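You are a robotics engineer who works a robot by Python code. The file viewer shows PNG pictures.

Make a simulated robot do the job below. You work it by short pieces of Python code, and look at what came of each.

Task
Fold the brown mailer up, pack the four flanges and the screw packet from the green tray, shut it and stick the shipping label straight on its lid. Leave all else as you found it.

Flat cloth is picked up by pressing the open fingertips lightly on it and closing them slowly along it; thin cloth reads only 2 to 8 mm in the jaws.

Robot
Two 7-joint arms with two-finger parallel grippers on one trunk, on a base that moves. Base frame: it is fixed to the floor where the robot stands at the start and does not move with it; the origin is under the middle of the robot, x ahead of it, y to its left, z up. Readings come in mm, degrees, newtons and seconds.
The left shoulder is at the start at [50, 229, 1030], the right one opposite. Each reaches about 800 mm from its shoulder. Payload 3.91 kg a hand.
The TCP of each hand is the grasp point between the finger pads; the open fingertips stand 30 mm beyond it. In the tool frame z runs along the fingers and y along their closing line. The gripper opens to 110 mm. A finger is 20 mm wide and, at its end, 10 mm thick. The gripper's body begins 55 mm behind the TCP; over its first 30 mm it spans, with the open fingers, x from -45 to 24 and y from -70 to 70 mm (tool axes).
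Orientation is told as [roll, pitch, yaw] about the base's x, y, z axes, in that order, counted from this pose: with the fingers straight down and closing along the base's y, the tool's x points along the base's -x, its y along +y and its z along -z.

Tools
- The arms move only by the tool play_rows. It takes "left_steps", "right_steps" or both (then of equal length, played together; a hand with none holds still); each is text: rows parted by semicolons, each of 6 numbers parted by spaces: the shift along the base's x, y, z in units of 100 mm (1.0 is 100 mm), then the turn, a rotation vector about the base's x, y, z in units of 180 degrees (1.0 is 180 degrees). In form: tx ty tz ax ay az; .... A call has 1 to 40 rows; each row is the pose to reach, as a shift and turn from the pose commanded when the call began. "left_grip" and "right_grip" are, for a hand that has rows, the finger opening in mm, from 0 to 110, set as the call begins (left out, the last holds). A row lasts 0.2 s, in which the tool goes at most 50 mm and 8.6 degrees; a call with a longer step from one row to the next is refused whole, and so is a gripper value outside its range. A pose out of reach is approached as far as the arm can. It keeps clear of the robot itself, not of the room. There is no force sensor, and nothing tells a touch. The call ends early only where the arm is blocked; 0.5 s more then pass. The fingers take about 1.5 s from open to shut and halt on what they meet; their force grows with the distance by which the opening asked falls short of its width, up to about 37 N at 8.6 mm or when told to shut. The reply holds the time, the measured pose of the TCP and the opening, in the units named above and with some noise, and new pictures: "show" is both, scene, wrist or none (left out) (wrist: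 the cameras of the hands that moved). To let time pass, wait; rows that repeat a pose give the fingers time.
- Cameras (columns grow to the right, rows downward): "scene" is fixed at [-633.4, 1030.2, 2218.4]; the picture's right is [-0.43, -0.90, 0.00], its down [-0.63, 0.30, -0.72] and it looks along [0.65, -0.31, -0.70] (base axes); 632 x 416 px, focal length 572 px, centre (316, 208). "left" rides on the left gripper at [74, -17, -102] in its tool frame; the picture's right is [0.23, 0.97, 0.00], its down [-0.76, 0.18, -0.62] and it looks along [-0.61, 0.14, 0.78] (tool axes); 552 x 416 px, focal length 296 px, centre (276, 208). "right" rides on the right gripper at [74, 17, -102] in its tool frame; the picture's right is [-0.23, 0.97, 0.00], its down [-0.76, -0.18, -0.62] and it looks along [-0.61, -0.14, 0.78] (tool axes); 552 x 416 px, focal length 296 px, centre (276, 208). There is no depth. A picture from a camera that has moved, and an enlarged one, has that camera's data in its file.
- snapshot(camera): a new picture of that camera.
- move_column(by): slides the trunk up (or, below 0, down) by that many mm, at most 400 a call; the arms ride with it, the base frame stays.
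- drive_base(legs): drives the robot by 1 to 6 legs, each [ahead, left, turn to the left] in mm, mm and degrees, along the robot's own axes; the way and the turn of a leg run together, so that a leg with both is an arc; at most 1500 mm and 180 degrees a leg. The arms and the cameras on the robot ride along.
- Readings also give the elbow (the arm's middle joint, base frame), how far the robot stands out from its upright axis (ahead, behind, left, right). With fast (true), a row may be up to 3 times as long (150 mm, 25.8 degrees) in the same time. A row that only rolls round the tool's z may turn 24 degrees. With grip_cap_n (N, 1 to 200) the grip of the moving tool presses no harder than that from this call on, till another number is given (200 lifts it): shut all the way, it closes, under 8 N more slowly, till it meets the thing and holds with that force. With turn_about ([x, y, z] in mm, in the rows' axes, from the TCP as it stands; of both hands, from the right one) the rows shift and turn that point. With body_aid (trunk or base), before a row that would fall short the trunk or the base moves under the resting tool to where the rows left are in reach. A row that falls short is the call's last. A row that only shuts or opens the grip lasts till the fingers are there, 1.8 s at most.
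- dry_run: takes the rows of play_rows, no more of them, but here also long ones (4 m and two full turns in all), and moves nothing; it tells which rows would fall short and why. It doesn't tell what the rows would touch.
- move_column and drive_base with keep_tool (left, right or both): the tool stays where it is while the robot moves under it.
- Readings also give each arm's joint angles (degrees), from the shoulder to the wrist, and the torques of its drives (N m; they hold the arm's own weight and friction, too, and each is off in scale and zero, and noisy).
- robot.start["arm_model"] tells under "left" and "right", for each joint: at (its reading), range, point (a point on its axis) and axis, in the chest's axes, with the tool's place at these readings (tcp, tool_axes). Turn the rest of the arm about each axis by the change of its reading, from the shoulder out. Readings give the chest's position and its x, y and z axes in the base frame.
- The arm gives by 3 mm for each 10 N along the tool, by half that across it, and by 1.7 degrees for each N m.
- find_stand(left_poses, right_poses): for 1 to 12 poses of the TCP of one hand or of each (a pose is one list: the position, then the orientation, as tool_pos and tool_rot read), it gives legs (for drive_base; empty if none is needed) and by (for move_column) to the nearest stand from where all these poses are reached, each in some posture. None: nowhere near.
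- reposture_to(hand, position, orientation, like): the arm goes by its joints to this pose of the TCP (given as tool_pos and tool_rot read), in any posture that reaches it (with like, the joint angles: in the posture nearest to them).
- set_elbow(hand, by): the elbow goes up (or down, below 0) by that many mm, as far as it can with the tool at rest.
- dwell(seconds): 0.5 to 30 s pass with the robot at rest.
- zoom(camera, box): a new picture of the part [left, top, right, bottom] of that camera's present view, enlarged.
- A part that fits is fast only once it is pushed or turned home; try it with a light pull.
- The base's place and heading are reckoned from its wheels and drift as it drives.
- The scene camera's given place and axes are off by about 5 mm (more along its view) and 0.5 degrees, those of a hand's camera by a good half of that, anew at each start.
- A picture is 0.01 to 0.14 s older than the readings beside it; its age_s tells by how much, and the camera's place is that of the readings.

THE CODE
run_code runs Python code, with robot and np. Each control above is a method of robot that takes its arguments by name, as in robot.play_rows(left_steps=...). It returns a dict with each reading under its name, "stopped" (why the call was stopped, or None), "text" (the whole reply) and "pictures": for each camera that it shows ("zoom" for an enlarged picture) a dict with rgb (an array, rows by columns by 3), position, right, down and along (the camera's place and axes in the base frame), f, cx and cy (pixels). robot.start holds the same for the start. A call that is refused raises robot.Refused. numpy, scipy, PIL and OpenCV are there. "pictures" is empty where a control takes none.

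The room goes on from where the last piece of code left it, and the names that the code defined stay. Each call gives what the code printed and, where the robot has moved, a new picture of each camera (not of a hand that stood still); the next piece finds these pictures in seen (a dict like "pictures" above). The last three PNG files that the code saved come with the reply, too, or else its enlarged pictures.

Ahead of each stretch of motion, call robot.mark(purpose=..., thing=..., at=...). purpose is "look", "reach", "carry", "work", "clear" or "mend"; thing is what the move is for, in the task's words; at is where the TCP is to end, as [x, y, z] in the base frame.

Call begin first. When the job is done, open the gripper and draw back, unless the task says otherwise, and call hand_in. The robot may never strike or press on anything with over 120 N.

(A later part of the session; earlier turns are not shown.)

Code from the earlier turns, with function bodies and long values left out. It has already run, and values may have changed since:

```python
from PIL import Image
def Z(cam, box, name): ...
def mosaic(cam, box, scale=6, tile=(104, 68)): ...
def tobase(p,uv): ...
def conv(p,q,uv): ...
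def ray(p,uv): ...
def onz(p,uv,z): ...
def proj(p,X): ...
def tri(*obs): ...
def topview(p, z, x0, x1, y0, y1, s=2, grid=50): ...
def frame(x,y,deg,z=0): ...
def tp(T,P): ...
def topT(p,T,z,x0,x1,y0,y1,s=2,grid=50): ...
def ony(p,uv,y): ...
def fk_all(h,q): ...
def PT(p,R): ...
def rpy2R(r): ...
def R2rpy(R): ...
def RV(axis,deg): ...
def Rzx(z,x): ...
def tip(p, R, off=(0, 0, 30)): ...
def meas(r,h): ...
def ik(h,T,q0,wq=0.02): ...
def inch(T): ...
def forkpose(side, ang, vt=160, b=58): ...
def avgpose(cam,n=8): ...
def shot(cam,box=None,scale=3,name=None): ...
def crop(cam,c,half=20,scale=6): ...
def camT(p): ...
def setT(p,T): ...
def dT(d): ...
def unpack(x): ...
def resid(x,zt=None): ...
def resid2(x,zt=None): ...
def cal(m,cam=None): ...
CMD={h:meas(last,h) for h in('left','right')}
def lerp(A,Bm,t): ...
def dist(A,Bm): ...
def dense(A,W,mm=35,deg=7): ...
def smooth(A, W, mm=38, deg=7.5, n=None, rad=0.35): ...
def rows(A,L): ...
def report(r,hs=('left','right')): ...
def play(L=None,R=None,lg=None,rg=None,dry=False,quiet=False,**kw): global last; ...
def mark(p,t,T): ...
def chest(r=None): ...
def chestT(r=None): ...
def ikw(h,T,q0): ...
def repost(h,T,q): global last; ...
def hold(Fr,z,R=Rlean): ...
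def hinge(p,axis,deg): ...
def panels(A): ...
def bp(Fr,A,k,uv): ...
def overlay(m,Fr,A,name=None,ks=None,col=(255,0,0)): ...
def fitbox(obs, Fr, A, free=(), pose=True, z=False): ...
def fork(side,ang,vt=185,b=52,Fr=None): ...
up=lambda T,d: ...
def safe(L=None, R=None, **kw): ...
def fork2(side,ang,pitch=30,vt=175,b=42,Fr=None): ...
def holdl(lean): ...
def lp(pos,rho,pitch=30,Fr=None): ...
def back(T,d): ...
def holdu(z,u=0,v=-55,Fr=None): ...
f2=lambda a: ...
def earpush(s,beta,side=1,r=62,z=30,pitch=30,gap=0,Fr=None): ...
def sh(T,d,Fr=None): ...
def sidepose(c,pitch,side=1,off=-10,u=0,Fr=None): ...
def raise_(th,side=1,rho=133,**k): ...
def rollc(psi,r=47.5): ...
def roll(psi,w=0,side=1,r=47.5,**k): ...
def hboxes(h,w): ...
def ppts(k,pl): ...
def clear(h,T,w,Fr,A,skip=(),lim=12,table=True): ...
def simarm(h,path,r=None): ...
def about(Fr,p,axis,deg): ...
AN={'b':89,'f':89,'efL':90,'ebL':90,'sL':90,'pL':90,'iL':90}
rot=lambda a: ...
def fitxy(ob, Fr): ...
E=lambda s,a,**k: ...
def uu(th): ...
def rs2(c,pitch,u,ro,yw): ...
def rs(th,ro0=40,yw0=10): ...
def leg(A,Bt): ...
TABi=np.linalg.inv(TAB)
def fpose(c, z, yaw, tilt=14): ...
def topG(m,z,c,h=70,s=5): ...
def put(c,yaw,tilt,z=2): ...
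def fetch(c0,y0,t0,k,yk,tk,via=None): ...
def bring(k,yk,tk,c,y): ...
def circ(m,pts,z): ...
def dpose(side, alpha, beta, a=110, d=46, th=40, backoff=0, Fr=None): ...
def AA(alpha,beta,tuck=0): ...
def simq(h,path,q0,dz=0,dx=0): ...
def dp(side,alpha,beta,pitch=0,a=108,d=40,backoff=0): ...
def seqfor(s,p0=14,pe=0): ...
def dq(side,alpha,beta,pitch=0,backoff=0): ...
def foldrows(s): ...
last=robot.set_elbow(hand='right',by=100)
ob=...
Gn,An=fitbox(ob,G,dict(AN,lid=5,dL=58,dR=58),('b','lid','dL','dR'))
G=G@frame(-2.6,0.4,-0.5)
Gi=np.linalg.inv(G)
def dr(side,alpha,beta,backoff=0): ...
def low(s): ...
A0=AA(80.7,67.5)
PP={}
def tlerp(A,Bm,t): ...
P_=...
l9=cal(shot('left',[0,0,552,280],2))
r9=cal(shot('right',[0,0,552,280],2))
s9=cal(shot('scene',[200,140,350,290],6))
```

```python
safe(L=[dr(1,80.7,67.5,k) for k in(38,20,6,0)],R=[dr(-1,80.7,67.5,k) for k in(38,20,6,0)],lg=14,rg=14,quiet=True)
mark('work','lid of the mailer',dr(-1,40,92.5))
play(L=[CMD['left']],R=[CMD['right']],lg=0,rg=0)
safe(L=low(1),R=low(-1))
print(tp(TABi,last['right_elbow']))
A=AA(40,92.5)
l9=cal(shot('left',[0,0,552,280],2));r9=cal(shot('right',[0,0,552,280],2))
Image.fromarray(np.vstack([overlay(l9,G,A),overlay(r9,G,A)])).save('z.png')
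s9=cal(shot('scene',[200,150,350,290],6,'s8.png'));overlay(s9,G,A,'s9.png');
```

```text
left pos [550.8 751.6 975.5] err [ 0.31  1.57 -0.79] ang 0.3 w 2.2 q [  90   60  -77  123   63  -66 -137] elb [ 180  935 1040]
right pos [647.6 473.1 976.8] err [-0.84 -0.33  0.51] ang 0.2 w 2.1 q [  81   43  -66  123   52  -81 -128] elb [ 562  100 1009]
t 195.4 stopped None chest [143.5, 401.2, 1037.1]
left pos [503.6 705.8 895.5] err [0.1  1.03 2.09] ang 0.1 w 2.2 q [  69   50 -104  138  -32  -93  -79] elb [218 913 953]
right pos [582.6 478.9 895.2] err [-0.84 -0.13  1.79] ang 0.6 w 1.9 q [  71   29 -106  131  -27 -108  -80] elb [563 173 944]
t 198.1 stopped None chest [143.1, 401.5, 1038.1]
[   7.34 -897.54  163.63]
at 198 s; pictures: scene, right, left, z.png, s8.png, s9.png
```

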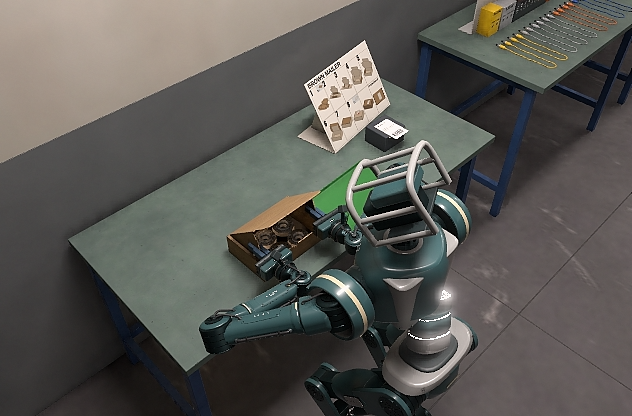

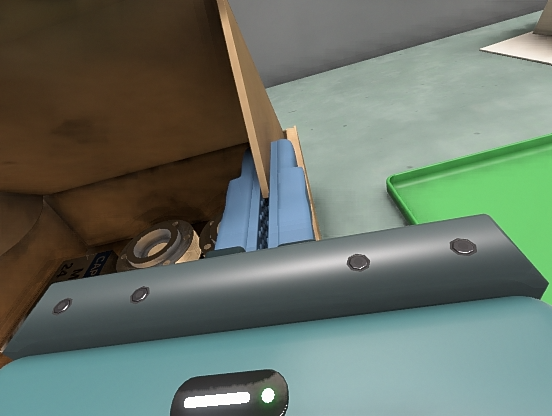

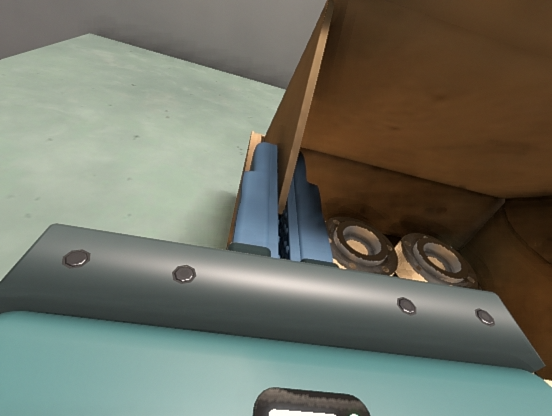

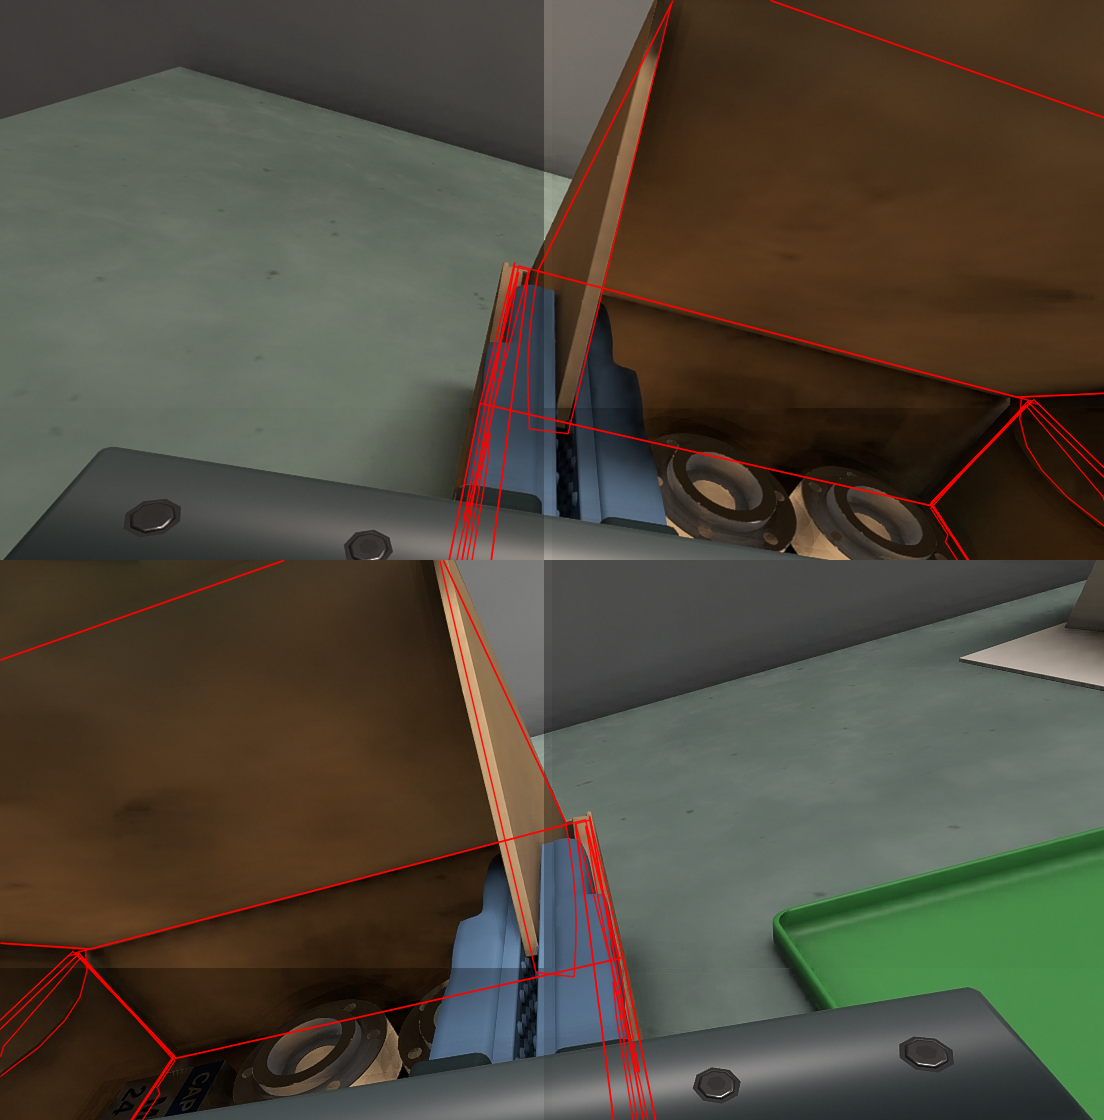

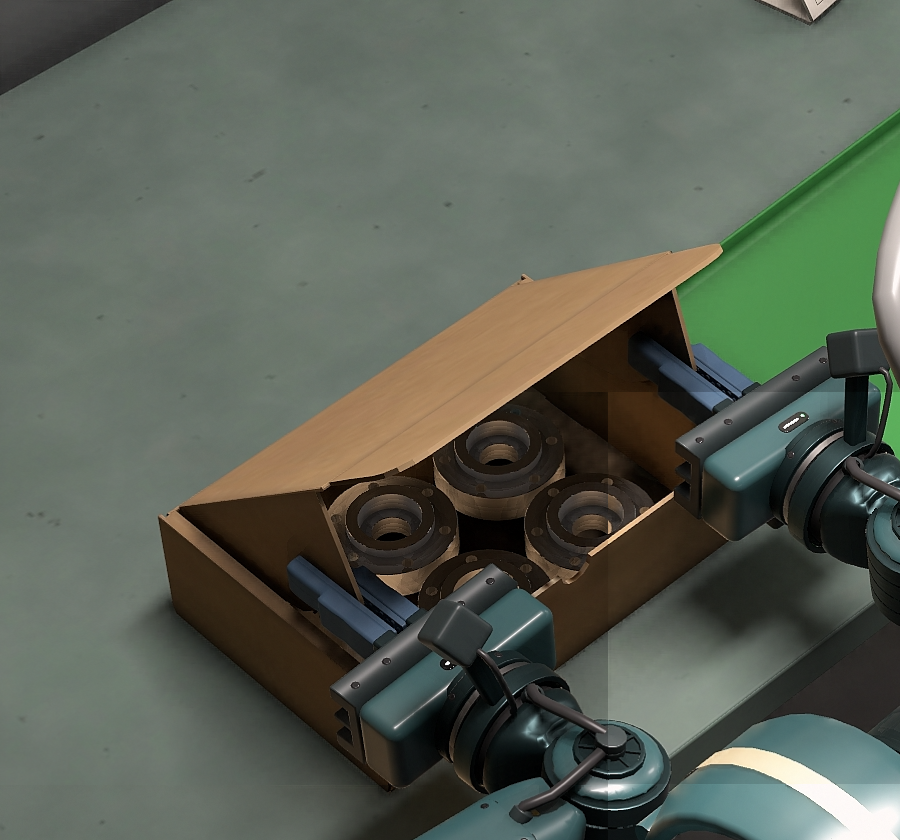

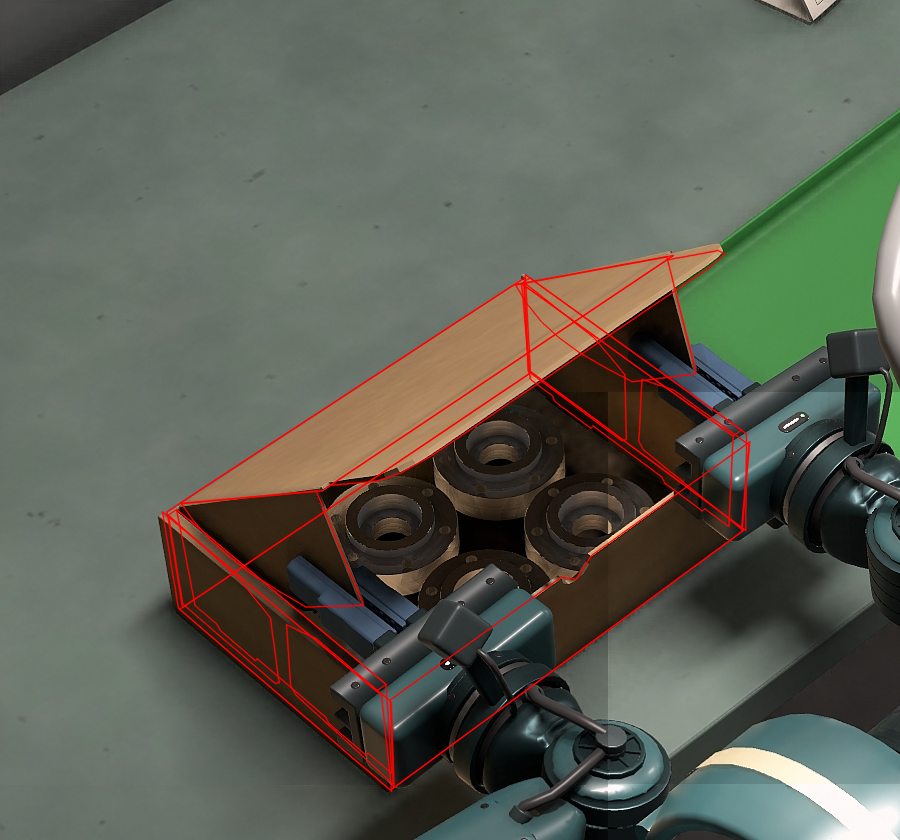

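```python
def Rdir(yaw,pitch):
    y,p=np.radians([yaw,pitch]);return Rzx([np.cos(y)*np.cos(p),np.sin(y)*np.cos(p),-np.sin(p)],[0,0,1])
CORN=np.array([[x,y,30] for x in(-10,10) for y in(-10,10)],float)
def touch(Pc,n,R,gap=0):
    # closed fingertip with its leading corner (softly chosen) at point Pc on a face with normal n
    d=(CORN@R.T)@n;w=np.exp(-(d-d.min())/1.2);c=(CORN*w[:,None]).sum(0)/w.sum()
    T=tip(Pc,R,c);T[:3,3]+=n*(gap+1.05-((tp(T,CORN)-Pc)@n).min());return G@T
def tuckp(alpha,gam,t=48,gap=0,v=-55,yaw=42,pitch=24):
    M=panels(AA(alpha,90,gam))['tuck'][0]
    return touch(tp(M,[342.3+t,v,0]),-M[:3,2],Rdir(yaw,pitch),gap)
X0=back(CMD['right'],50)
S=tuckp(40.5,0,56,gap=20)
W=[X0,G@tip([-72,-160,135],Rdir(40,12)),G@tip([-72,-165,250],Rdir(52,24)),sh(S,[0,-30,6]),S]
R1=smooth(CMD['right'],W,mm=32,deg=7,rad=0.25)
gs=(0,8,18,29,40,51,62,73,83,92,98,101)
R2=[tuckp(40.5,g,56-8*g/101) for g in gs]
for i,T in enumerate(R1): print(tp(Gi,tp(T,[0,0,30])).round(0),clear('right',T,20 if i<6 else 0,G,AA(40.5,89),lim=8,skip=[('dR','tip'),('dR','shank')] if i<3 else ()))
for g,T in zip(gs,R2): print(g,tp(Gi,tp(T,[0,0,30])).round(0),clear('right',T,0,G,AA(40.5,89,g),lim=8,skip=[('tuck','tip')]))
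R3=[tuckp(a,100,t) for a,t in((34,46),(28,42),(23,38),(20,35))]
for a,T in zip((34,28,23,20),R3): print(a,tp(Gi,tp(T,[0,0,30])).round(0),clear('right',T,0,G,AA(a,89,100),lim=10,skip=[('tuck','tip')]))
for o in simq('right',(R1+R2+R3)[::3],last['right_joint angles']): print(*o)
play(R=R1+R2,dry=True);
```

```text
[ -34. -120.  111.] []
[ -65. -120.  112.] []
[ -68. -126.  115.] []
[ -68. -132.  119.] [(6, 'dR', 'tip-')]
[ -68. -138.  123.] []
[ -69. -145.  126.] []
[ -70. -151.  130.] []
[ -71. -158.  134.] []
[ -72. -161.  159.] []
[ -72. -162.  188.] []
[ -72. -163.  217.] []
[ -72. -162.  246.] []
[ -68. -134.  254.] []
[ -65. -105.  257.] []
[-63. -75. 256.] []
[-63. -60. 253.] []
0 [-76. -60. 237.] [(0, 'tuck', 'shank-'), (2, 'tuck', 'shank+')]
8 [-80. -60. 231.] [(2, 'tuck', 'shank-'), (4, 'tuck', 'shank+')]
18 [-84. -59. 222.] [(5, 'tuck', 'shank-'), (7, 'tuck', 'shank+')]
29 [-88. -58. 212.] [(8, 'tuck', 'shank-')]
40 [-93. -52. 202.] []
51 [-97. -47. 192.] []
62 [-95. -45. 183.] []
73 [-90. -45. 174.] []
83 [-84. -45. 168.] []
92 [-78. -45. 163.] []
98 [-74. -45. 160.] []
101 [-72. -45. 158.] []
34 [-80. -46. 140.] []
28 [-86. -48. 119.] []
23 [-90. -49. 103.] []
20 [-91. -50.  96.] [(9, 'f', 'tip+'), (9, 'f', 'tip-')]
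[  70.   28. -107.  132.  -28. -111.  -81.] 0.0 [-170. -399.  155.]
[  67.   41. -106.  142.  -32.  -94.  -85.] 16.6 [-210. -461.  154.]
[ 57.  68. -84. 142. -20. -42. -91.] 32.6 [-318. -552.  185.]
[  77.   80.  -77.  142.   51.  -26. -140.] 14.3 [-358. -574.  244.]
[  93.   70.  -71.  139.   74.  -45. -144.] 0.0 [-306. -556.  268.]
[  94.   48.  -72.  139.   53.  -62. -119.] 0.0 [-211. -488.  276.]
[  87.   47.  -72.  142.   47.  -64. -118.] 10.8 [-208. -484.  252.]
[  79.   42.  -70.  142.   39.  -68. -118.] 22.4 [-193. -462.  214.]
[  71.   42.  -70.  142.   32.  -67. -120.] 12.5 [-202. -465.  183.]
[  68.   44.  -71.  142.   29.  -65. -121.] 1.9 [-210. -470.  175.]
[  55.   44.  -73.  142.   16.  -61. -122.] 10.8 [-237. -474.  127.]
right hand would fall short: row 4, 5, 6, 7, 8, 9, 10, 11, 12, 13, 14, 15, 16, 17, 18, 19, 20, 21, 22, 23, 24, 25, 26, 27, 28 (row 4: joint 4 at its end (1 is at the shoulder); short by 7.0 mm and 3.0 degrees; another posture of the arm reaches the last pose; with body_aid the robot looks for a place from which the rows are in reach)
at 198 s; pictures: scene
```

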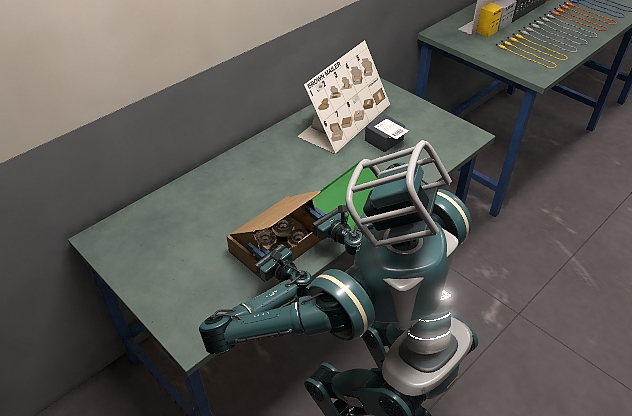

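```python
mark('reach','tuck flap of the lid',CMD['right'])
last=robot.drive_base(legs=[[-80,0,0]],keep_tool='both');report(last);print(last['text'][-300:])
A=AA(40.5,92.5)
l9=cal(shot('left',[0,0,552,280],2));r9=cal(shot('right',[0,0,552,280],2))
Image.fromarray(np.vstack([overlay(l9,G,A),overlay(r9,G,A)])).save('z.png')
s9=cal(shot('scene',[200,150,350,290],6));overlay(s9,G,A,'s9.png');
play(R=R1+R2,dry=True);
```

```text
left pos [504.3 707.3 896.5] err [0.8  2.53 3.09] ang 0.4 w 2.2 q [  73   47 -101  124  -25  -81  -76] elb [165 880 969]
right pos [584.4 479.3 894.6] err [0.96 0.27 1.19] ang 0.4 w 1.9 q [  75   30 -102  118  -21  -93  -77] elb [495 141 958]
t 200.4 stopped None chest [69.6, 375.0, 1035.6]
2, 0.17]
right_elbow: [494.6, 140.9, 957.7]
trunk travel left (down, up): [-255.0, 248.0]
robot x, y, heading: [68.9, 375.2, 20.3]
stands out: [552.0, 295.0, 505.0, 428.0]
chest position: [69.6, 375.0, 1035.6]
chest axes: [[0.9376, 0.3477, 0.0003], [-0.3477, 0.9376, 0.0003], [-0.0002, -0.0004, 1.0]]
every row is in reach
at 200 s; pictures: scene, right, left, z.png, s9.png
```

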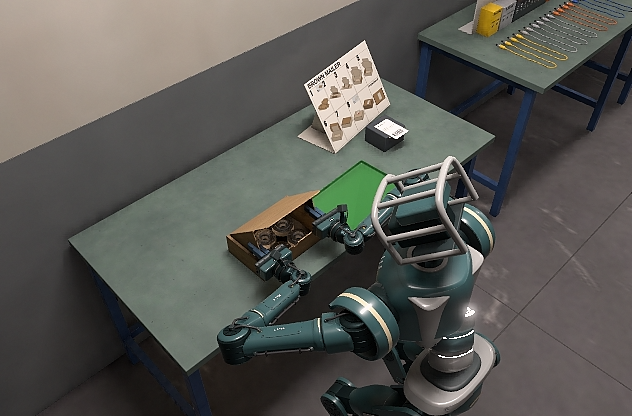

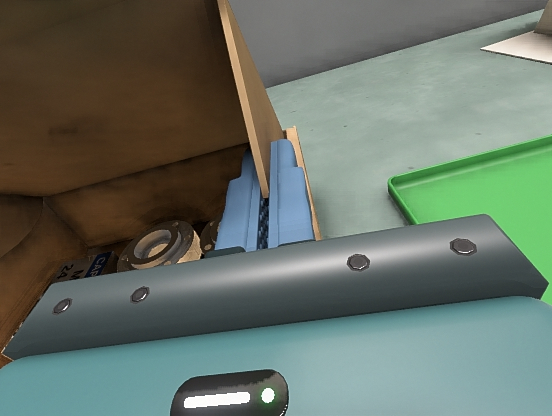

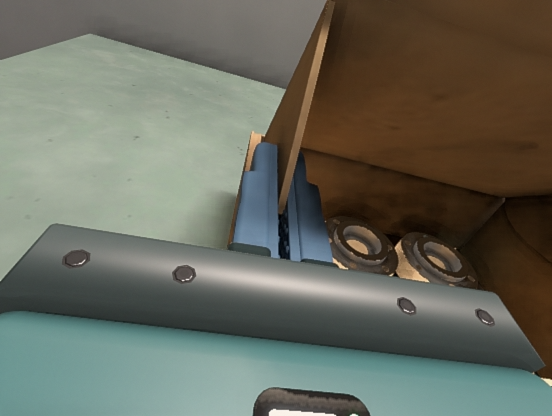

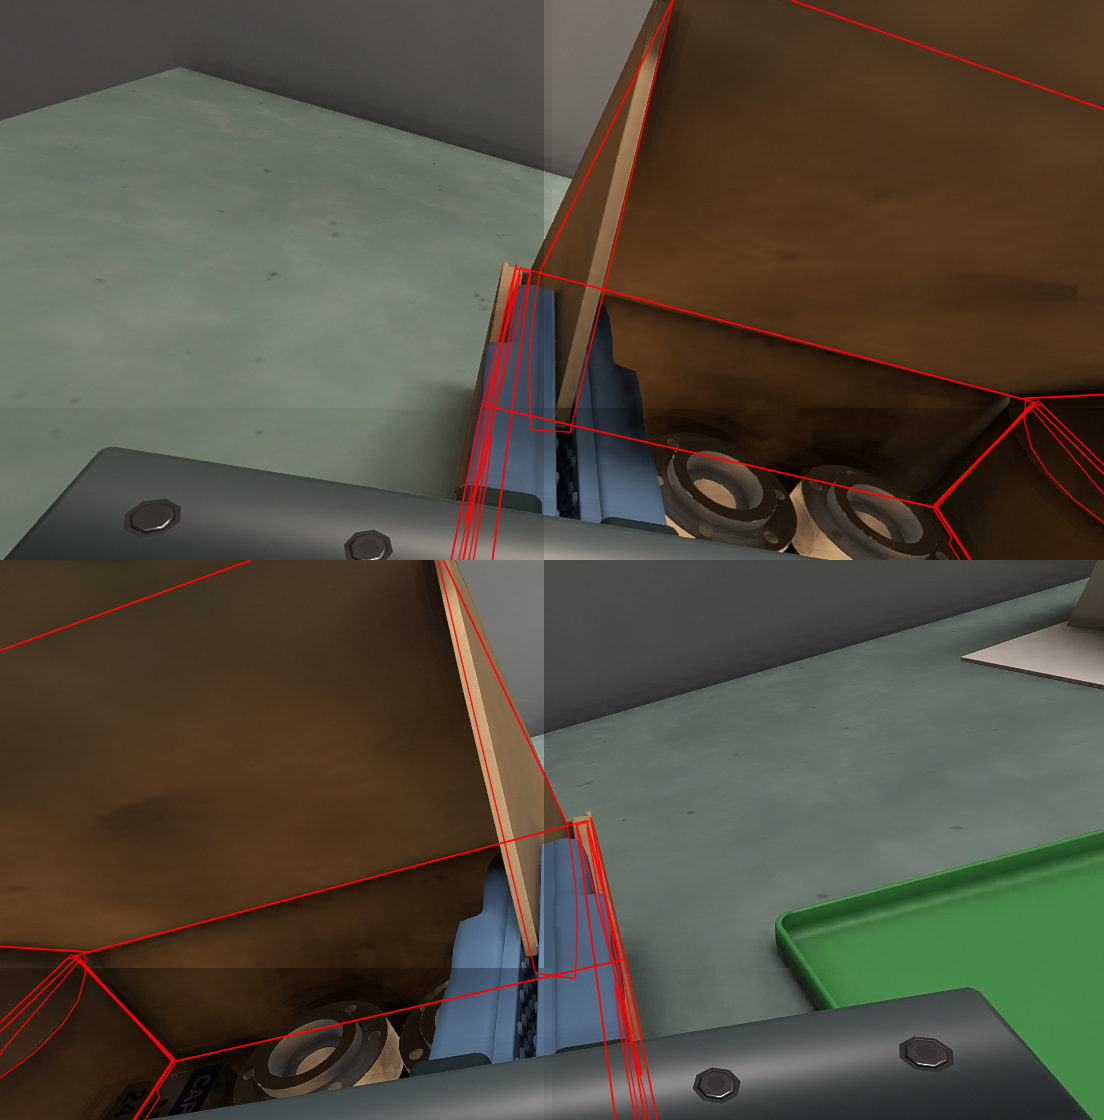

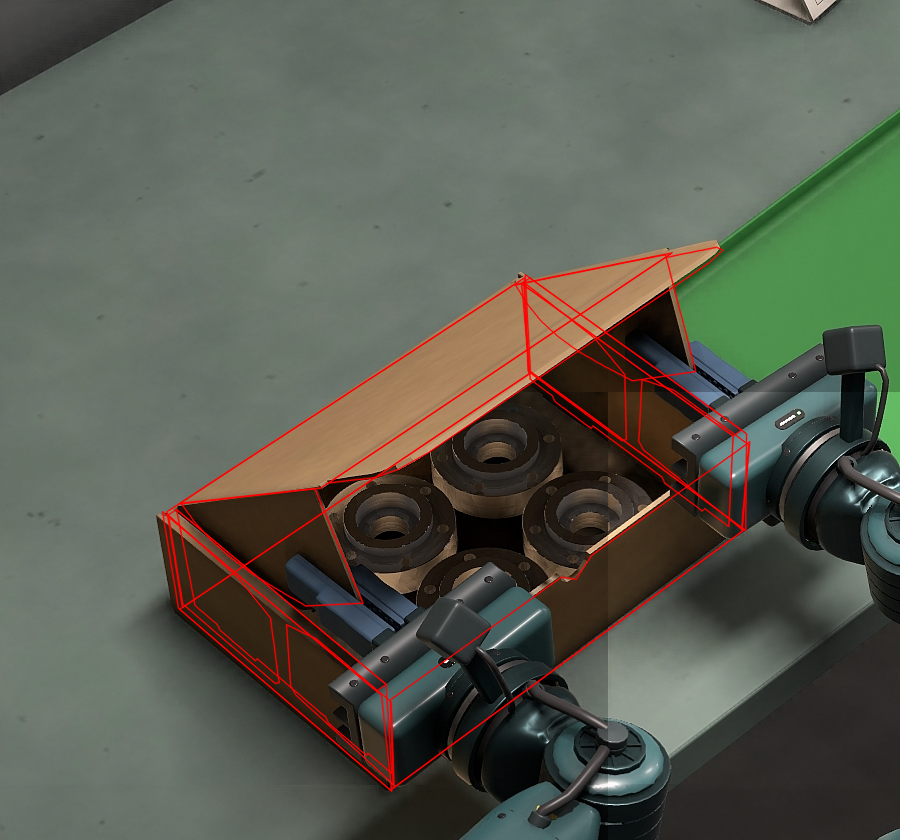

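```python
G=G@frame(1.2,0.8,0);Gi=np.linalg.inv(G)
play(R=[CMD['right']],rg=16,quiet=True)
X0=back(CMD['right'],54)
S=tuckp(40.5,0,56,gap=22)
W=[X0,G@tip([-76,-162,135],Rdir(40,12)),G@tip([-72,-165,250],Rdir(50,24)),sh(S,[0,-30,6]),S]
R1=smooth(CMD['right'],W,mm=32,deg=7,rad=0.25)
mark('reach','tuck flap of the lid',S)
safe(R=R1[:7],quiet=True)
safe(R=R1[7:],rg=0)
s9=cal(shot('scene',[200,150,350,290],5));i1=overlay(s9,G,AA(40.5,90))
R2=[tuckp(40.5,g,56-8*g/101) for g in gs]
mark('work','tuck flap of the lid',R2[-1])
safe(R=R2)
A=AA(40.5,90,101)
s9=cal(shot('scene',[200,150,350,290],5));Image.fromarray(np.hstack([i1,overlay(s9,G,A)])).save('s9.png')
l9=cal(shot('left',[0,0,552,280],2));r9=cal(shot('right',[0,0,552,280],2))
Image.fromarray(np.vstack([overlay(l9,G,A),overlay(r9,G,A)])).save('z.png')
```

```text
left pos [504.4 707.1 896.5] err [0.9  2.33 3.09] ang 0.6 w 1.9 q [  73   47 -101  124  -25  -82  -76] elb [166 880 970]
right pos [ 540.   510.6 1049.8] err [1.07 2.24 1.22] ang 0.4 w 0.0 q [ 109   46  -94  122   56  -42 -122] elb [ 475   56 1113]
t 206.1 stopped None chest [70.8, 375.0, 1038.2]
left pos [505.  706.5 897. ] err [1.5  1.73 3.59] ang 0.5 w 1.9 q [  73   47 -101  124  -25  -82  -76] elb [166 880 970]
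right pos [523.5 520.9 955.6] err [-0.76  2.24  2.91] ang 0.8 w 0.0 q [  94   44  -96  127   31  -43 -110] elb [ 484   70 1054]
t 208.8 stopped None chest [70.7, 375.1, 1038.2]
at 209 s; pictures: scene, right, left, s9.png, z.png
```

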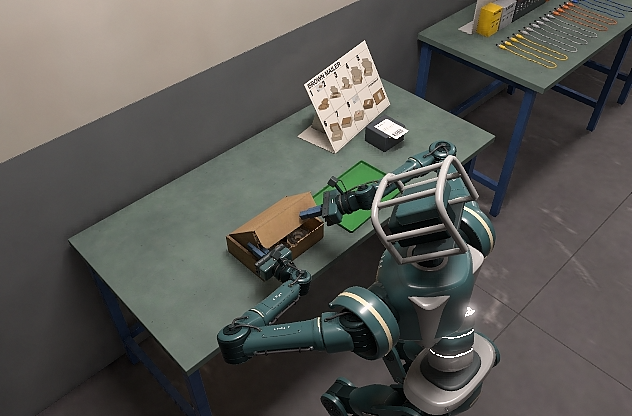

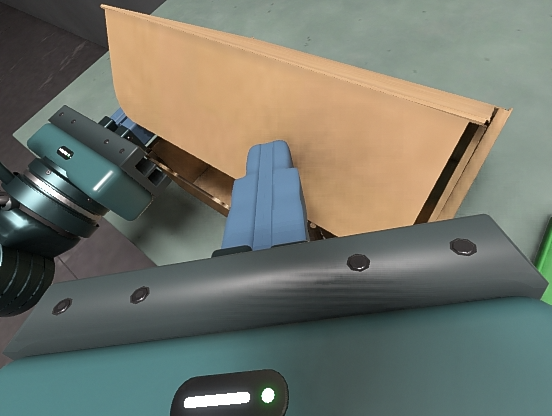

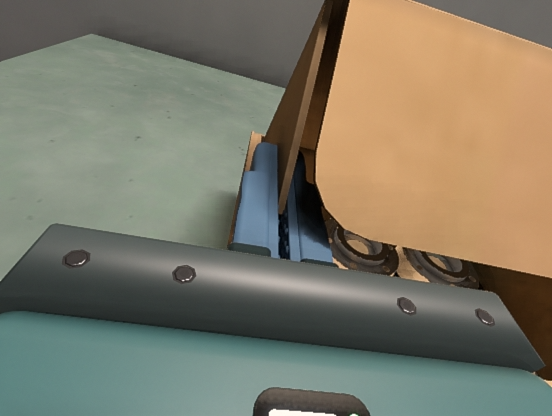

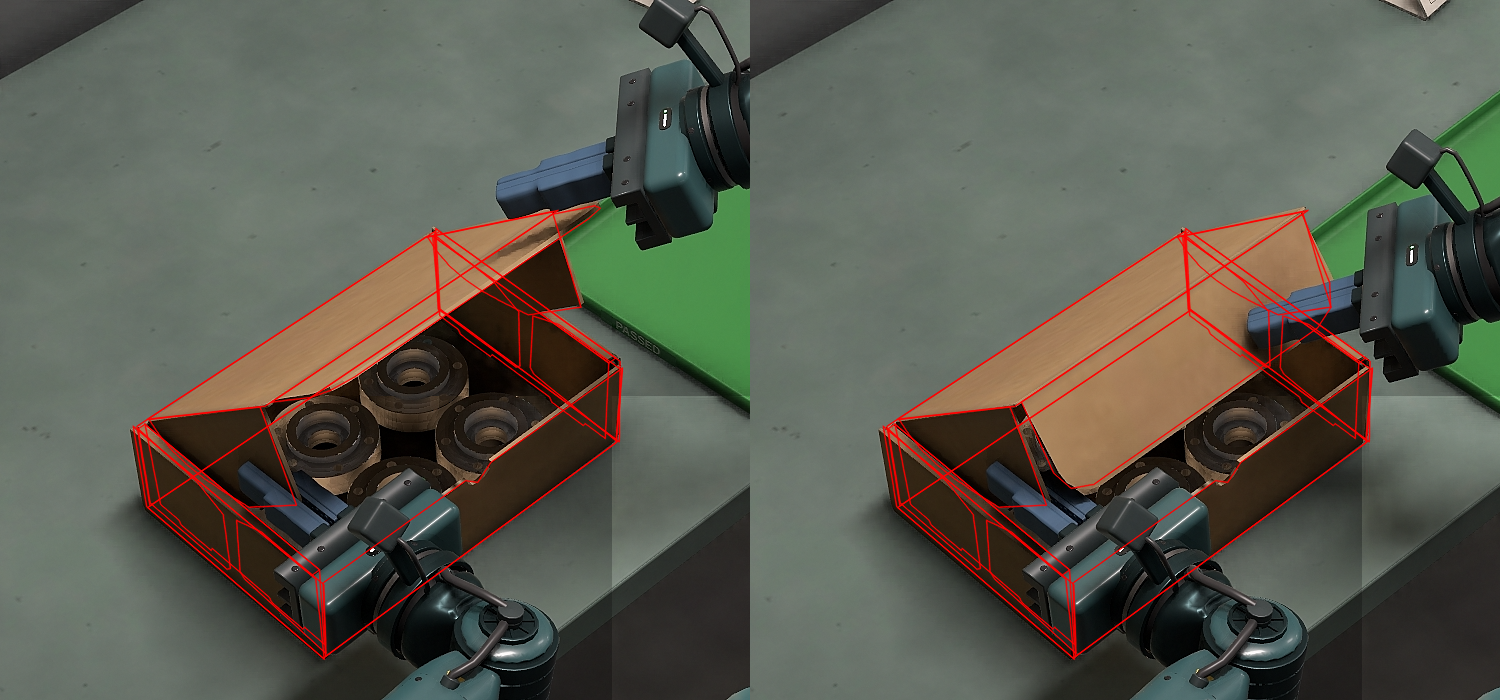

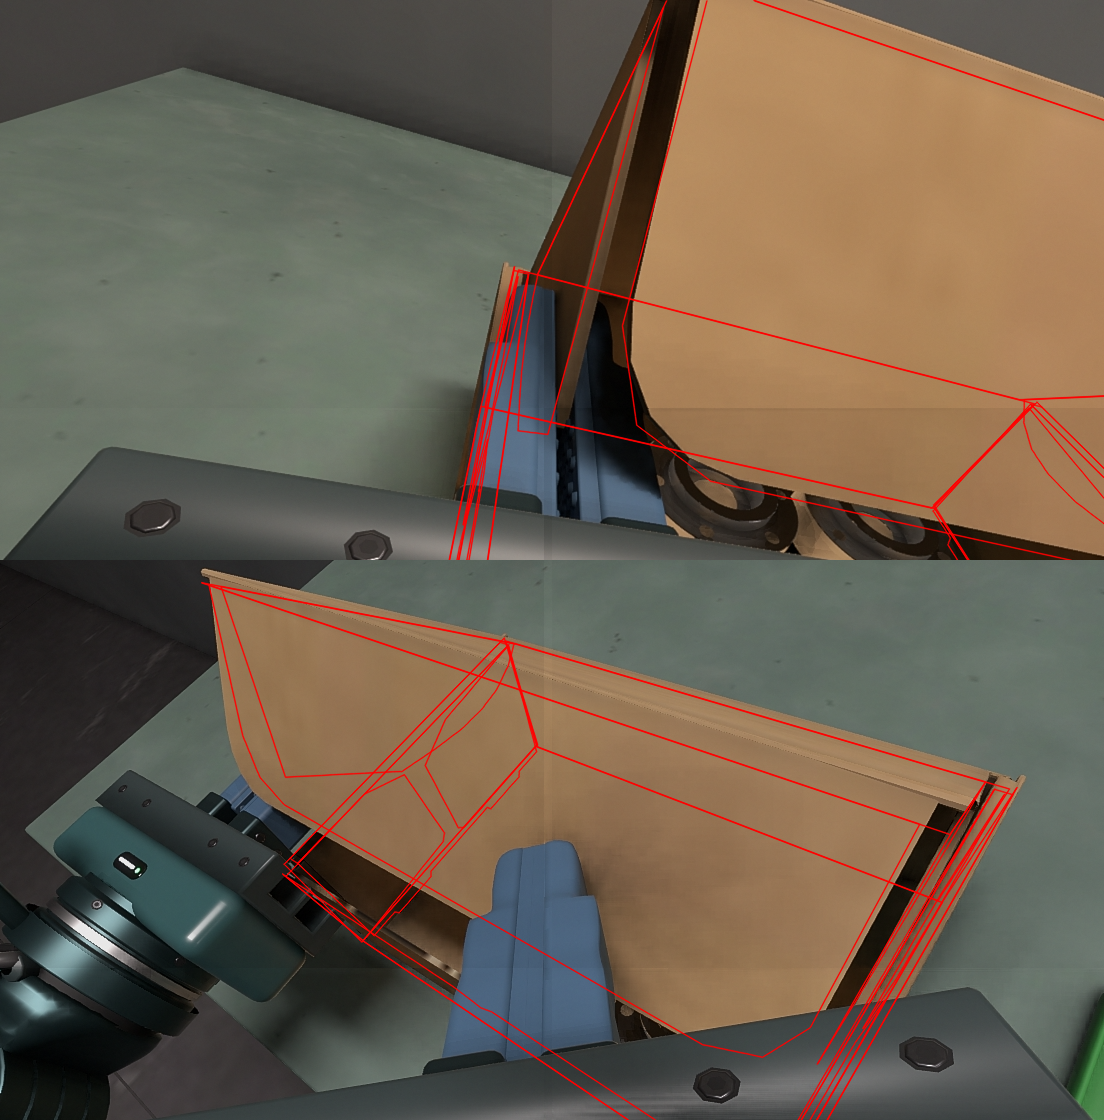

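```python
print(np.round(G,3)); print(AN)
m=cal(shot('scene',[200,150,350,290],5,'s0.png'))
m2=cal(shot('left',[0,0,552,416],2,'l0.png'))
m3=cal(shot('right',[0,0,552,416],2,'r0.png'))
print(last['text'])
```

```text
[[  0.94  -0.33   0.   590.34]
 [  0.33   0.94   0.   609.35]
 [  0.     0.     1.   782.2 ]
 [  0.     0.     0.     1.  ]]
{'b': 90.2, 'f': 86, 'efL': 90, 'ebL': 90, 'sL': 90, 'pL': 90, 'iL': 90, 'ebR': 90, 'efR': 90, 'sR': 90, 'pR': 90, 'iR': 90, 'lid': -4.4}
t: 208.8
left_tool_pos: [505.0, 706.5, 897.0]
left_tool_rot: [85.5, 88.4, -73.2]
left_width: 1.9
left_joint angles: [73.2, 46.8, -100.9, 123.5, -24.6, -81.6, -76.1]
left_joint torques: [17.15, 0.07, 8.52, 3.38, -1.57, 0.04, -0.02]
left_elbow: [165.6, 880.5, 970.2]
right_tool_pos: [523.5, 520.9, 955.6]
right_tool_rot: [-1.1, 66.1, -118.8]
right_width: 0.0
right_joint angles: [94.4, 44.2, -96.2, 126.6, 31.3, -43.4, -109.8]
right_joint torques: [10.81, -0.15, 3.64, -1.92, -0.52, -0.05, 0.16]
right_elbow: [484.4, 70.0, 1054.4]
right joints allow a turn about the tool's z of: [320.0, -130.0]
trunk travel left (down, up): [-260.0, 243.0]
robot x, y, heading: [68.8, 375.1, 20.4]
stands out: [553.0, 295.0, 505.0, 492.0]
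chest position: [70.7, 375.1, 1038.2]
chest axes: [[0.9376, 0.3478, 0.0002], [-0.3478, 0.9376, 0.0], [-0.0002, 0.0, 1.0]]
at 209 s; pictures: s0.png, l0.png, r0.png
```

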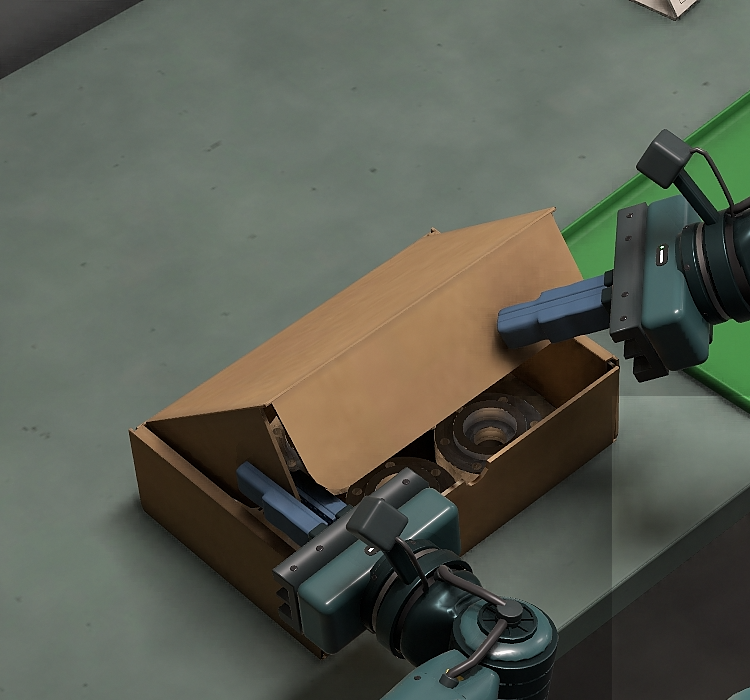

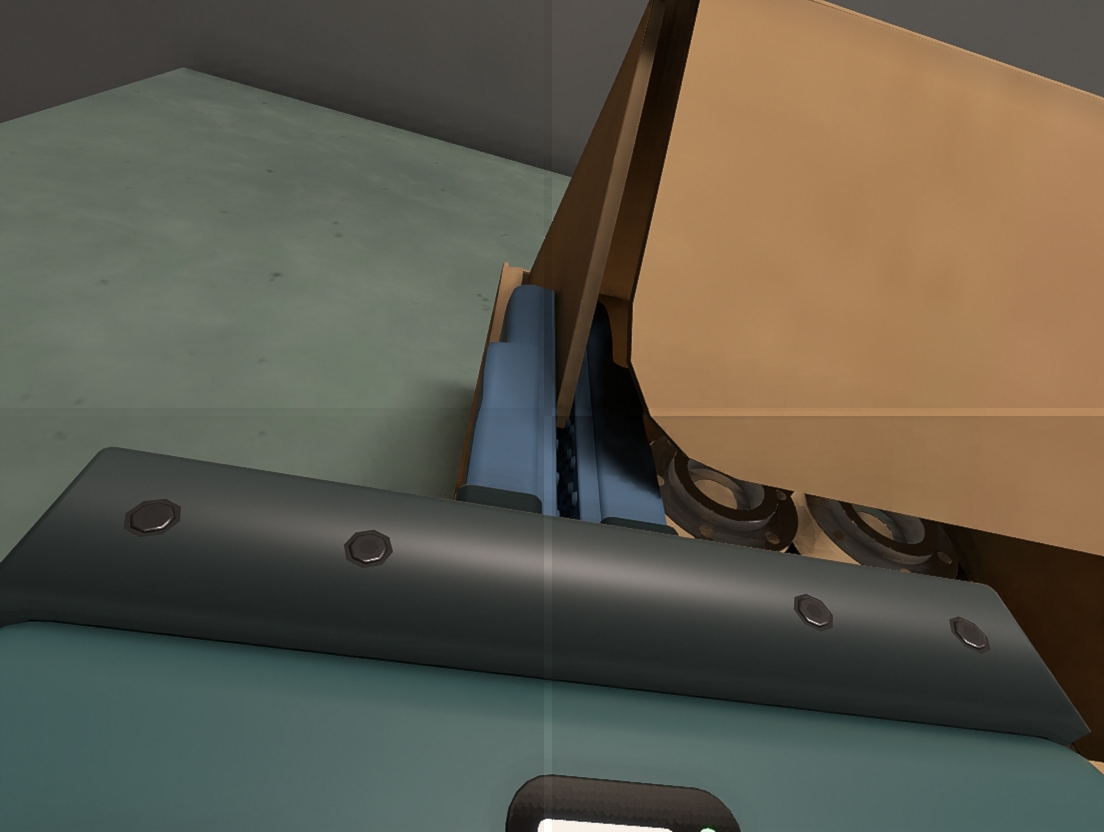

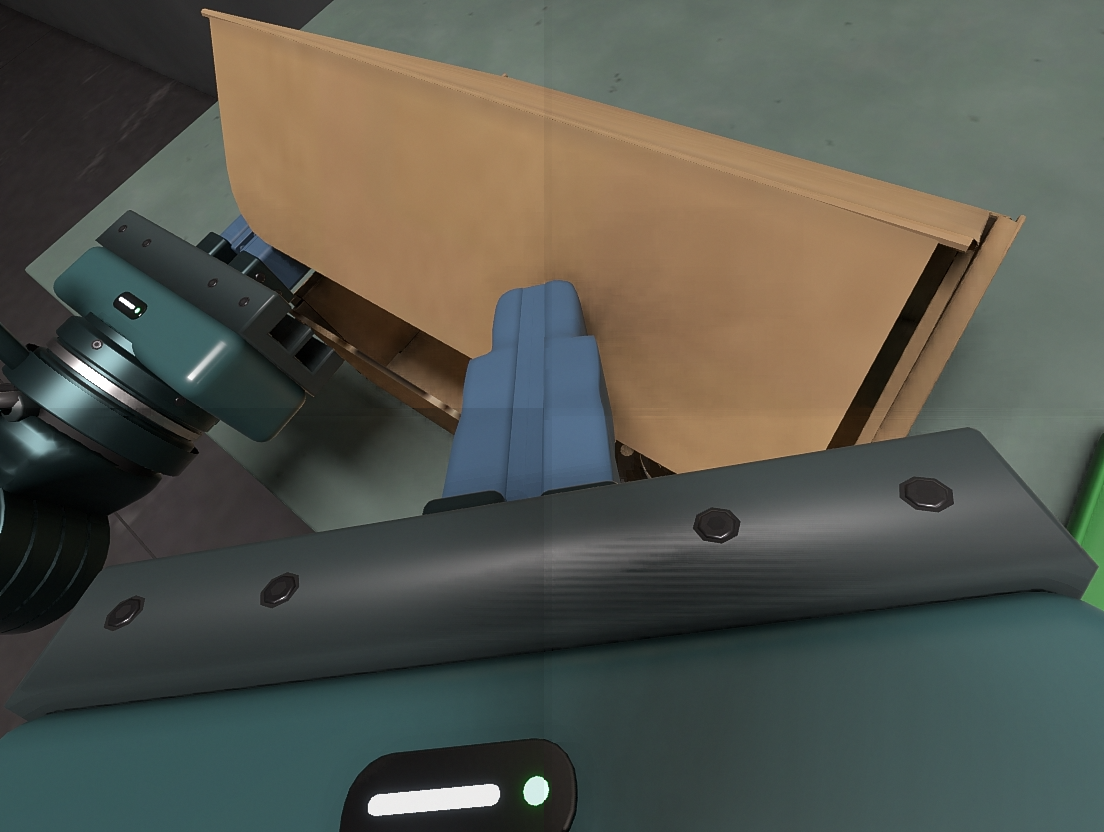

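```python
def lidP(alpha,a,v,th=1.1):
    al=np.radians(alpha); n=np.array([np.sin(al),0,np.cos(al)])
    return np.array([89.5-a*np.cos(al),v,78.5+a*np.sin(al)])+n*th, n
def lidp(alpha,a=100,v=65,yaw=-30,pitch=55,gap=0):
    P,n=lidP(alpha,a,v); return touch(P,n,Rdir(yaw,pitch),gap)
T=lidp(41); print(np.round(Gi@T,2)); print(lidP(41,100,65)); print('tip',np.round(tp(Gi,tip(T[:3,3],T[:3,:3])),1))
print(np.round(Gi@CMD['left'],2)); print(np.round(Gi@CMD['right'],2))
print(AA(41,92,99))
P_=panels(AA(41,92,99))
for k in P_: 
    if k in('lid','tuck','dL','f','t'): print(k,np.round(np.array(P_[k]),1).tolist())
print(list(P_.keys()))
for yaw,pitch in((-30,55),(-45,45),(-45,55),(-20,62),(-60,40)):
    T=lidp(41,yaw=yaw,pitch=pitch,gap=3)
    print(yaw,pitch,clear('left',T,0,G,AA(41,92,99),lim=25), ikw('left',T,np.array(last['left_joint angles'])))
```

```text
[[  0.71  -0.5    0.5   12.61]
 [ -0.41  -0.87  -0.29  78.1 ]
 [  0.57   0.    -0.82 176.06]
 [  0.     0.     0.     1.  ]]
(array([ 14.75,  65.  , 144.94]), array([0.66, 0.  , 0.75]))
Traceback (most recent call last):
  File "code79", line 6, in <module>
    T=lidp(41); print(np.round(Gi@T,2)); print(lidP(41,100,65)); print('tip',np.round(tp(Gi,tip(T[:3,3],T[:3,:3])),1))
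                                                                                      ~~^^^^^^^^^^^^^^^^^^^^^^^^^^
  File "code7", line 4, in tp
    def tp(T,P): return np.asarray(P,float)@T[:3,:3].T+T[:3,3]
                        ~~~~~~~~~~~~~~~~~~~^~~~~~~~~~~
ValueError: matmul: Input operand 1 has a mismatch in its core dimension 0, with gufunc signature (n?,k),(k,m?)->(n?,m?) (size 3 is different from 4)
at 209 s; pictures: none, as the robot has not moved
```

```python
T=lidp(41); print('tip',np.round(tp(Gi@T,[0,0,30]),1))
print(np.round(Gi@CMD['left'],2)); print(np.round(Gi@CMD['right'],2))
print(AA(41,92,99))
P_=panels(AA(41,92,99))
print(list(P_.keys()))
for k in P_: 
    if k in('lid','tuck','dL','f','t'): print(k,P_[k])
for yaw,pitch in((-30,55),(-45,45),(-45,55),(-20,62),(-60,40)):
    T=lidp(41,yaw=yaw,pitch=pitch,gap=3)
    print(yaw,pitch,clear('left',T,0,G,AA(41,92,99),lim=25), ikw('left',T,np.array(last['left_joint angles'])))
```

```text
tip [ 27.5  69.5 151.5]
[[ -0.     0.03   1.   -50.  ]
 [  0.03  -1.     0.03 118.94]
 [  1.     0.03   0.   111.21]
 [  0.     0.     0.     1.  ]]
[[  0.3    0.67   0.68 -92.56]
 [  0.27  -0.74   0.61 -63.43]
 [  0.91  -0.    -0.41 170.49]
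 [  0.     0.     0.     1.  ]]
{'b': 90.2, 'f': 86, 'efL': 90, 'ebL': 90, 'sL': 90, 'pL': 90, 'iL': 90, 'ebR': 90, 'efR': 90, 'sR': 90, 'pR': 90, 'iR': 90, 'lid': 49, 'dL': 92, 'dR': 92, 'tuck': 99}
['base', 'f', 'b', 'lid', 'tuck', 'efL', 'ebL', 'sL', 'pL', 'iL', 'dL', 'efR', 'ebR', 'sR', 'pR', 'iR', 'dR']
f (array([[  0.07,   0.  ,   1.  , -83.26],
       [  0.  ,   1.  ,   0.  ,   0.  ],
       [ -1.  ,   0.  ,   0.07, -89.28],
       [  0.  ,   0.  ,   0.  ,   1.  ]]), [(-89.5, -131), (-89.5, 131), (-167, 131), (-167, 11), (-156, 0), (-167, -11), (-167, -131)])
lid (array([[ -0.76,   0.  ,  -0.65, 216.4 ],
       [  0.  ,   1.  ,   0.  ,   0.  ],
       [  0.65,   0.  ,  -0.76, -31.28],
       [  0.  ,   0.  ,   0.  ,   1.  ]]), [(168, -122.5), (168, 122.5), (342.3, 122.5), (342.3, -122.5)])
tuck (array([[ -0.53,   0.  ,   0.85, 137.66],
       [  0.  ,   1.  ,   0.  ,   0.  ],
       [ -0.85,   0.  ,  -0.53, 483.31],
       [  0.  ,   0.  ,   0.  ,   1.  ]]), [(342.3, -117.5), (342.3, 117.5), (393, 117.5), (408, 111), (414.5, 96), (414.5, -96), (408, -111), (393, -117.5)])
dL (array([[ -0.76,  -0.65,   0.02, 296.4 ],
       [  0.  ,  -0.03,  -1.  , 126.78],
       [  0.65,  -0.76,   0.03,  61.4 ],
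       [  0.  ,   0.  ,   0.  ,   1.  ]]), [(170.5, 122.5), (172.5, 134), (179, 147), (189, 158), (203, 169), (222, 180), (244.1, 191.4), (311.1, 191.4), (335.5, 122.5)])
-30 55 [(4, 'lid', 'bump'), (4, 'tuck', 'bump'), (6, 'lid', 'tip+'), (9, 'dL', 'bump')] (array([  81.47,   34.5 ,  -63.6 ,   92.34,   69.61,  -79.38, -157.35]), np.float64(0.020341245605254122))
-45 45 [(0, 'lid', 'bump'), (0, 'tuck', 'bump'), (1, 'dL', 'bump'), (6, 'lid', 'rail')] (array([ 100.04,   44.65,  -94.1 ,   96.41,   89.89,  -47.44, -170.  ]), np.float64(10.637088522482067))
-45 55 [(4, 'lid', 'bump'), (4, 'tuck', 'bump'), (6, 'lid', 'tip+'), (8, 'dL', 'bump')] (array([  98.16,   38.96,  -87.94,   90.77,   89.94,  -62.22, -170.  ]), np.float64(17.29773717116617))
-20 62 [(6, 'lid', 'tip+'), (8, 'lid', 'tip-'), (13, 'lid', 'bump'), (13, 'tuck', 'bump')] (array([  82.94,   28.74,  -62.75,   87.36,   66.63,  -89.73, -148.58]), np.float64(0.01777766071953126))
-60 40 [(0, 'lid', 'rail'), (1, 'tuck', 'rail'), (5, 'dL', 'rail'), (6, 'lid', 'tip+')] (array([ 109.79,   45.35, -110.88,  103.33,   89.98,  -29.42, -170.  ]), np.float64(71.80412176337832))
at 209 s; pictures: none, as the robot has not moved
```

```python
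def gp(p,yaw,pitch):
    T=np.eye(4); T[:3,:3]=Rdir(yaw,pitch); T[:3,3]=p; return G@T
print(np.round(Rdir(0,0),2), np.round(Gi[:3,:3]@lidp(41,yaw=0,pitch=0)[:3,:3],2))
A41=AA(41,92,99)
L1=[CMD['left'],back(CMD['left'],25),back(CMD['left'],58)]
W=[gp([-128,135,150],-8,18),gp([-105,120,225],-16,45),lidp(41,110,65,-18,60,gap=28)]
L2=smooth(L1[-1],W)
for T in L1+L2: print(np.round(tp(Gi,T[:3,3])), clear('left',T,0,G,A41,lim=25)[:3])
r=simq('left',L1+L2+[lidp(41,110,65,-18,60)]+[lidp(a,110,65,-18,p) for a,p in((34,58),(28,56),(20,54),(10,52),(0,50))],np.array(last['left_joint angles']))
print(r)
```

```text
[[ 0.  0.  1.]
 [ 0. -1.  0.]
 [ 1.  0. -0.]] [[ 0. -0.  1.]
 [ 0. -1.  0.]
 [ 1.  0.  0.]]
[-50. 119. 111.] [(0, 'dL', 'shank-'), (0, 'dL', 'tip-'), (1, 'dL', 'shank+')]
[-75. 118. 111.] [(0, 'dL', 'tip-'), (1, 'dL', 'tip+'), (6, 'dL', 'shank+')]
[-108.  117.  111.] [(13, 'tuck', 'tip+'), (14, 'dL', 'tip+'), (14, 'dL', 'tip-')]
[-112.  121.  118.] [(10, 'tuck', 'tip+'), (14, 'tuck', 'tip-'), (17, 'dL', 'tip+')]
[-119.  127.  132.] [(12, 'tuck', 'tip+'), (17, 'tuck', 'tip-')]
[-126.  133.  146.] [(22, 'tuck', 'tip+')]
[-124.  132.  165.] []
[-117.  128.  185.] []
[-111.  124.  205.] []
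[-101.  119.  222.] []
[-65. 106. 219.] [(3, 'lid', 'tip-'), (3, 'tuck', 'tip-'), (5, 'lid', 'tip+')]
[-30.  94. 213.] [(6, 'lid', 'tip+'), (8, 'lid', 'tip-'), (10, 'tuck', 'tip+')]
[  5.  82. 207.] [(22, 'lid', 'tip+'), (24, 'lid', 'tip-')]
[ 23.  76. 205.] []
[(array([  73.,   46., -101.,  123.,  -26.,  -82.,  -75.]), np.float64(0.0), array([-309.,  397.,  184.])), (array([  71.,   48., -102.,  128.,  -27.,  -86.,  -76.]), np.float64(0.0), array([-314.,  401.,  181.])), (array([  70.,   48., -104.,  134.,  -30.,  -91.,  -78.]), np.float64(0.0), array([-320.,  405.,  175.])), (array([  72.,   51., -103.,  137.,  -25.,  -88.,  -79.]), np.float64(0.0), array([-328.,  415.,  187.])), (array([  77.,   57., -101.,  142.,  -13.,  -81.,  -83.]), np.float64(0.0), array([-344.,  433.,  210.])), (array([ 83.,  61., -98., 142.,   2., -73., -88.]), np.float64(12.7), array([-358.,  445.,  233.])), (array([ 91.,  62., -95., 142.,  21., -70., -96.]), np.float64(9.0), array([-364.,  450.,  256.])), (array([  97.,   62.,  -91.,  140.,   39.,  -70., -104.]), np.float64(0.0), array([-363.,  449.,  276.])), (array([ 102.,   60.,  -88.,  135.,   56.,  -70., -113.]), np.float64(0.0), array([-356.,  442.,  293.])), (array([ 105.,   56.,  -86.,  127.,   69.,  -73., -121.]), np.float64(0.0), array([-342.,  430.,  308.])), (array([ 105.,   49.,  -87.,  116.,   74.,  -73., -127.]), np.float64(0.0), array([-315.,  407.,  313.])), (array([ 104.,   43.,  -87.,  105.,   77.,  -74., -133.]), np.float64(0.0), array([-290.,  381.,  315.])), (array([ 103.,   36.,  -87.,   93.,   80.,  -75., -139.]), np.float64(0.0), array([-267.,  350.,  315.])), (array([ 102.,   32.,  -88.,   86.,   82.,  -75., -143.]), np.float64(0.0), array([-256.,  333.,  315.])), (array([ 101.,   34.,  -89.,   92.,   80.,  -74., -139.]),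 np.float64(0.0), array([-262.,  345.,  307.])), (array([ 100.,   37.,  -89.,   97.,   77.,  -72., -136.]), np.float64(0.0), array([-267.,  355.,  301.])), (array([  99.,   38.,  -90.,  101.,   74.,  -70., -133.]), np.float64(0.0), array([-272.,  363.,  295.])), (array([  97.,   40.,  -91.,  105.,   69.,  -68., -129.]), np.float64(0.0), array([-276.,  370.,  287.])), (array([  95.,   41.,  -92.,  108.,   64.,  -66., -125.]), np.float64(0.0), array([-278.,  374.,  277.])), (array([  92.,   41.,  -93.,  110.,   58.,  -64., -122.]), np.float64(0.0), array([-279.,  376.,  265.]))]
at 209 s; pictures: none, as the robot has not moved
```

```python
W=[gp([-112,146,140],-6,14),gp([-98,140,222],-14,42),gp([-45,105,250],-18,57),lidp(41,110,65,-18,60,gap=25)]
L2=smooth(L1[-1],W)
for T in L2: print(np.round(tp(Gi,T[:3,3])), clear('left',T,0,G,A41,lim=25)[:3])
print([round(float(x[1]),1) for x in simq('left',L1+L2,np.array(last['left_joint angles']))])
mark('clear','left dust flap of the mailer',L1[-1])
r=safe(L=[CMD['left']]+L1,lg=13)
m=cal(shot('scene',[200,150,350,290],5,'s0.png'))
overlay(m,G,A41,'s1.png',ks=['lid','tuck','f'])
```

```text
[-109.  123.  117.] [(11, 'tuck', 'tip+'), (15, 'dL', 'tip+'), (15, 'dL', 'tip-')]
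[-111.  136.  130.] [(13, 'tuck', 'tip+'), (19, 'dL', 'tip+'), (22, 'dL', 'tip-')]
[-111.  145.  144.] [(18, 'tuck', 'tip+')]
[-108.  144.  163.] [(18, 'tuck', 'tip+')]
[-105.  143.  183.] [(22, 'tuck', 'tip+')]
[-101.  141.  203.] []
[-95. 138. 221.] []
[-73. 124. 235.] [(22, 'lid', 'tip-'), (23, 'lid', 'tip+'), (23, 'tuck', 'tip+')]
[-48. 107. 246.] [(23, 'lid', 'tip+'), (23, 'lid', 'tip-'), (23, 'tuck', 'tip+')]
[-19.  94. 232.] [(24, 'lid', 'tip+')]
[  8.  82. 212.] []
[ 21.  76. 202.] []
[0.0, 0.0, 0.0, 0.0, 0.0, 0.0, 0.0, 0.0, 0.0, 0.0, 0.0, 0.0, 0.0, 0.0, 0.0]
left pos [448.7 685.3 896.1] err [-0.69  1.41  2.87] ang 0.4 w 12.9 q [  69   49 -103  134  -30  -90  -78] elb [150 884 958]
right pos [523.7 521.1 955.8] err [-0.56  2.44  3.11] ang 0.7 w 0.0 q [  94   44  -96  126   31  -43 -110] elb [ 484   70 1054]
t 210.3 stopped None chest [70.5, 375.0, 1038.2]
at 210 s; pictures: scene, left, s0.png, s1.png
```

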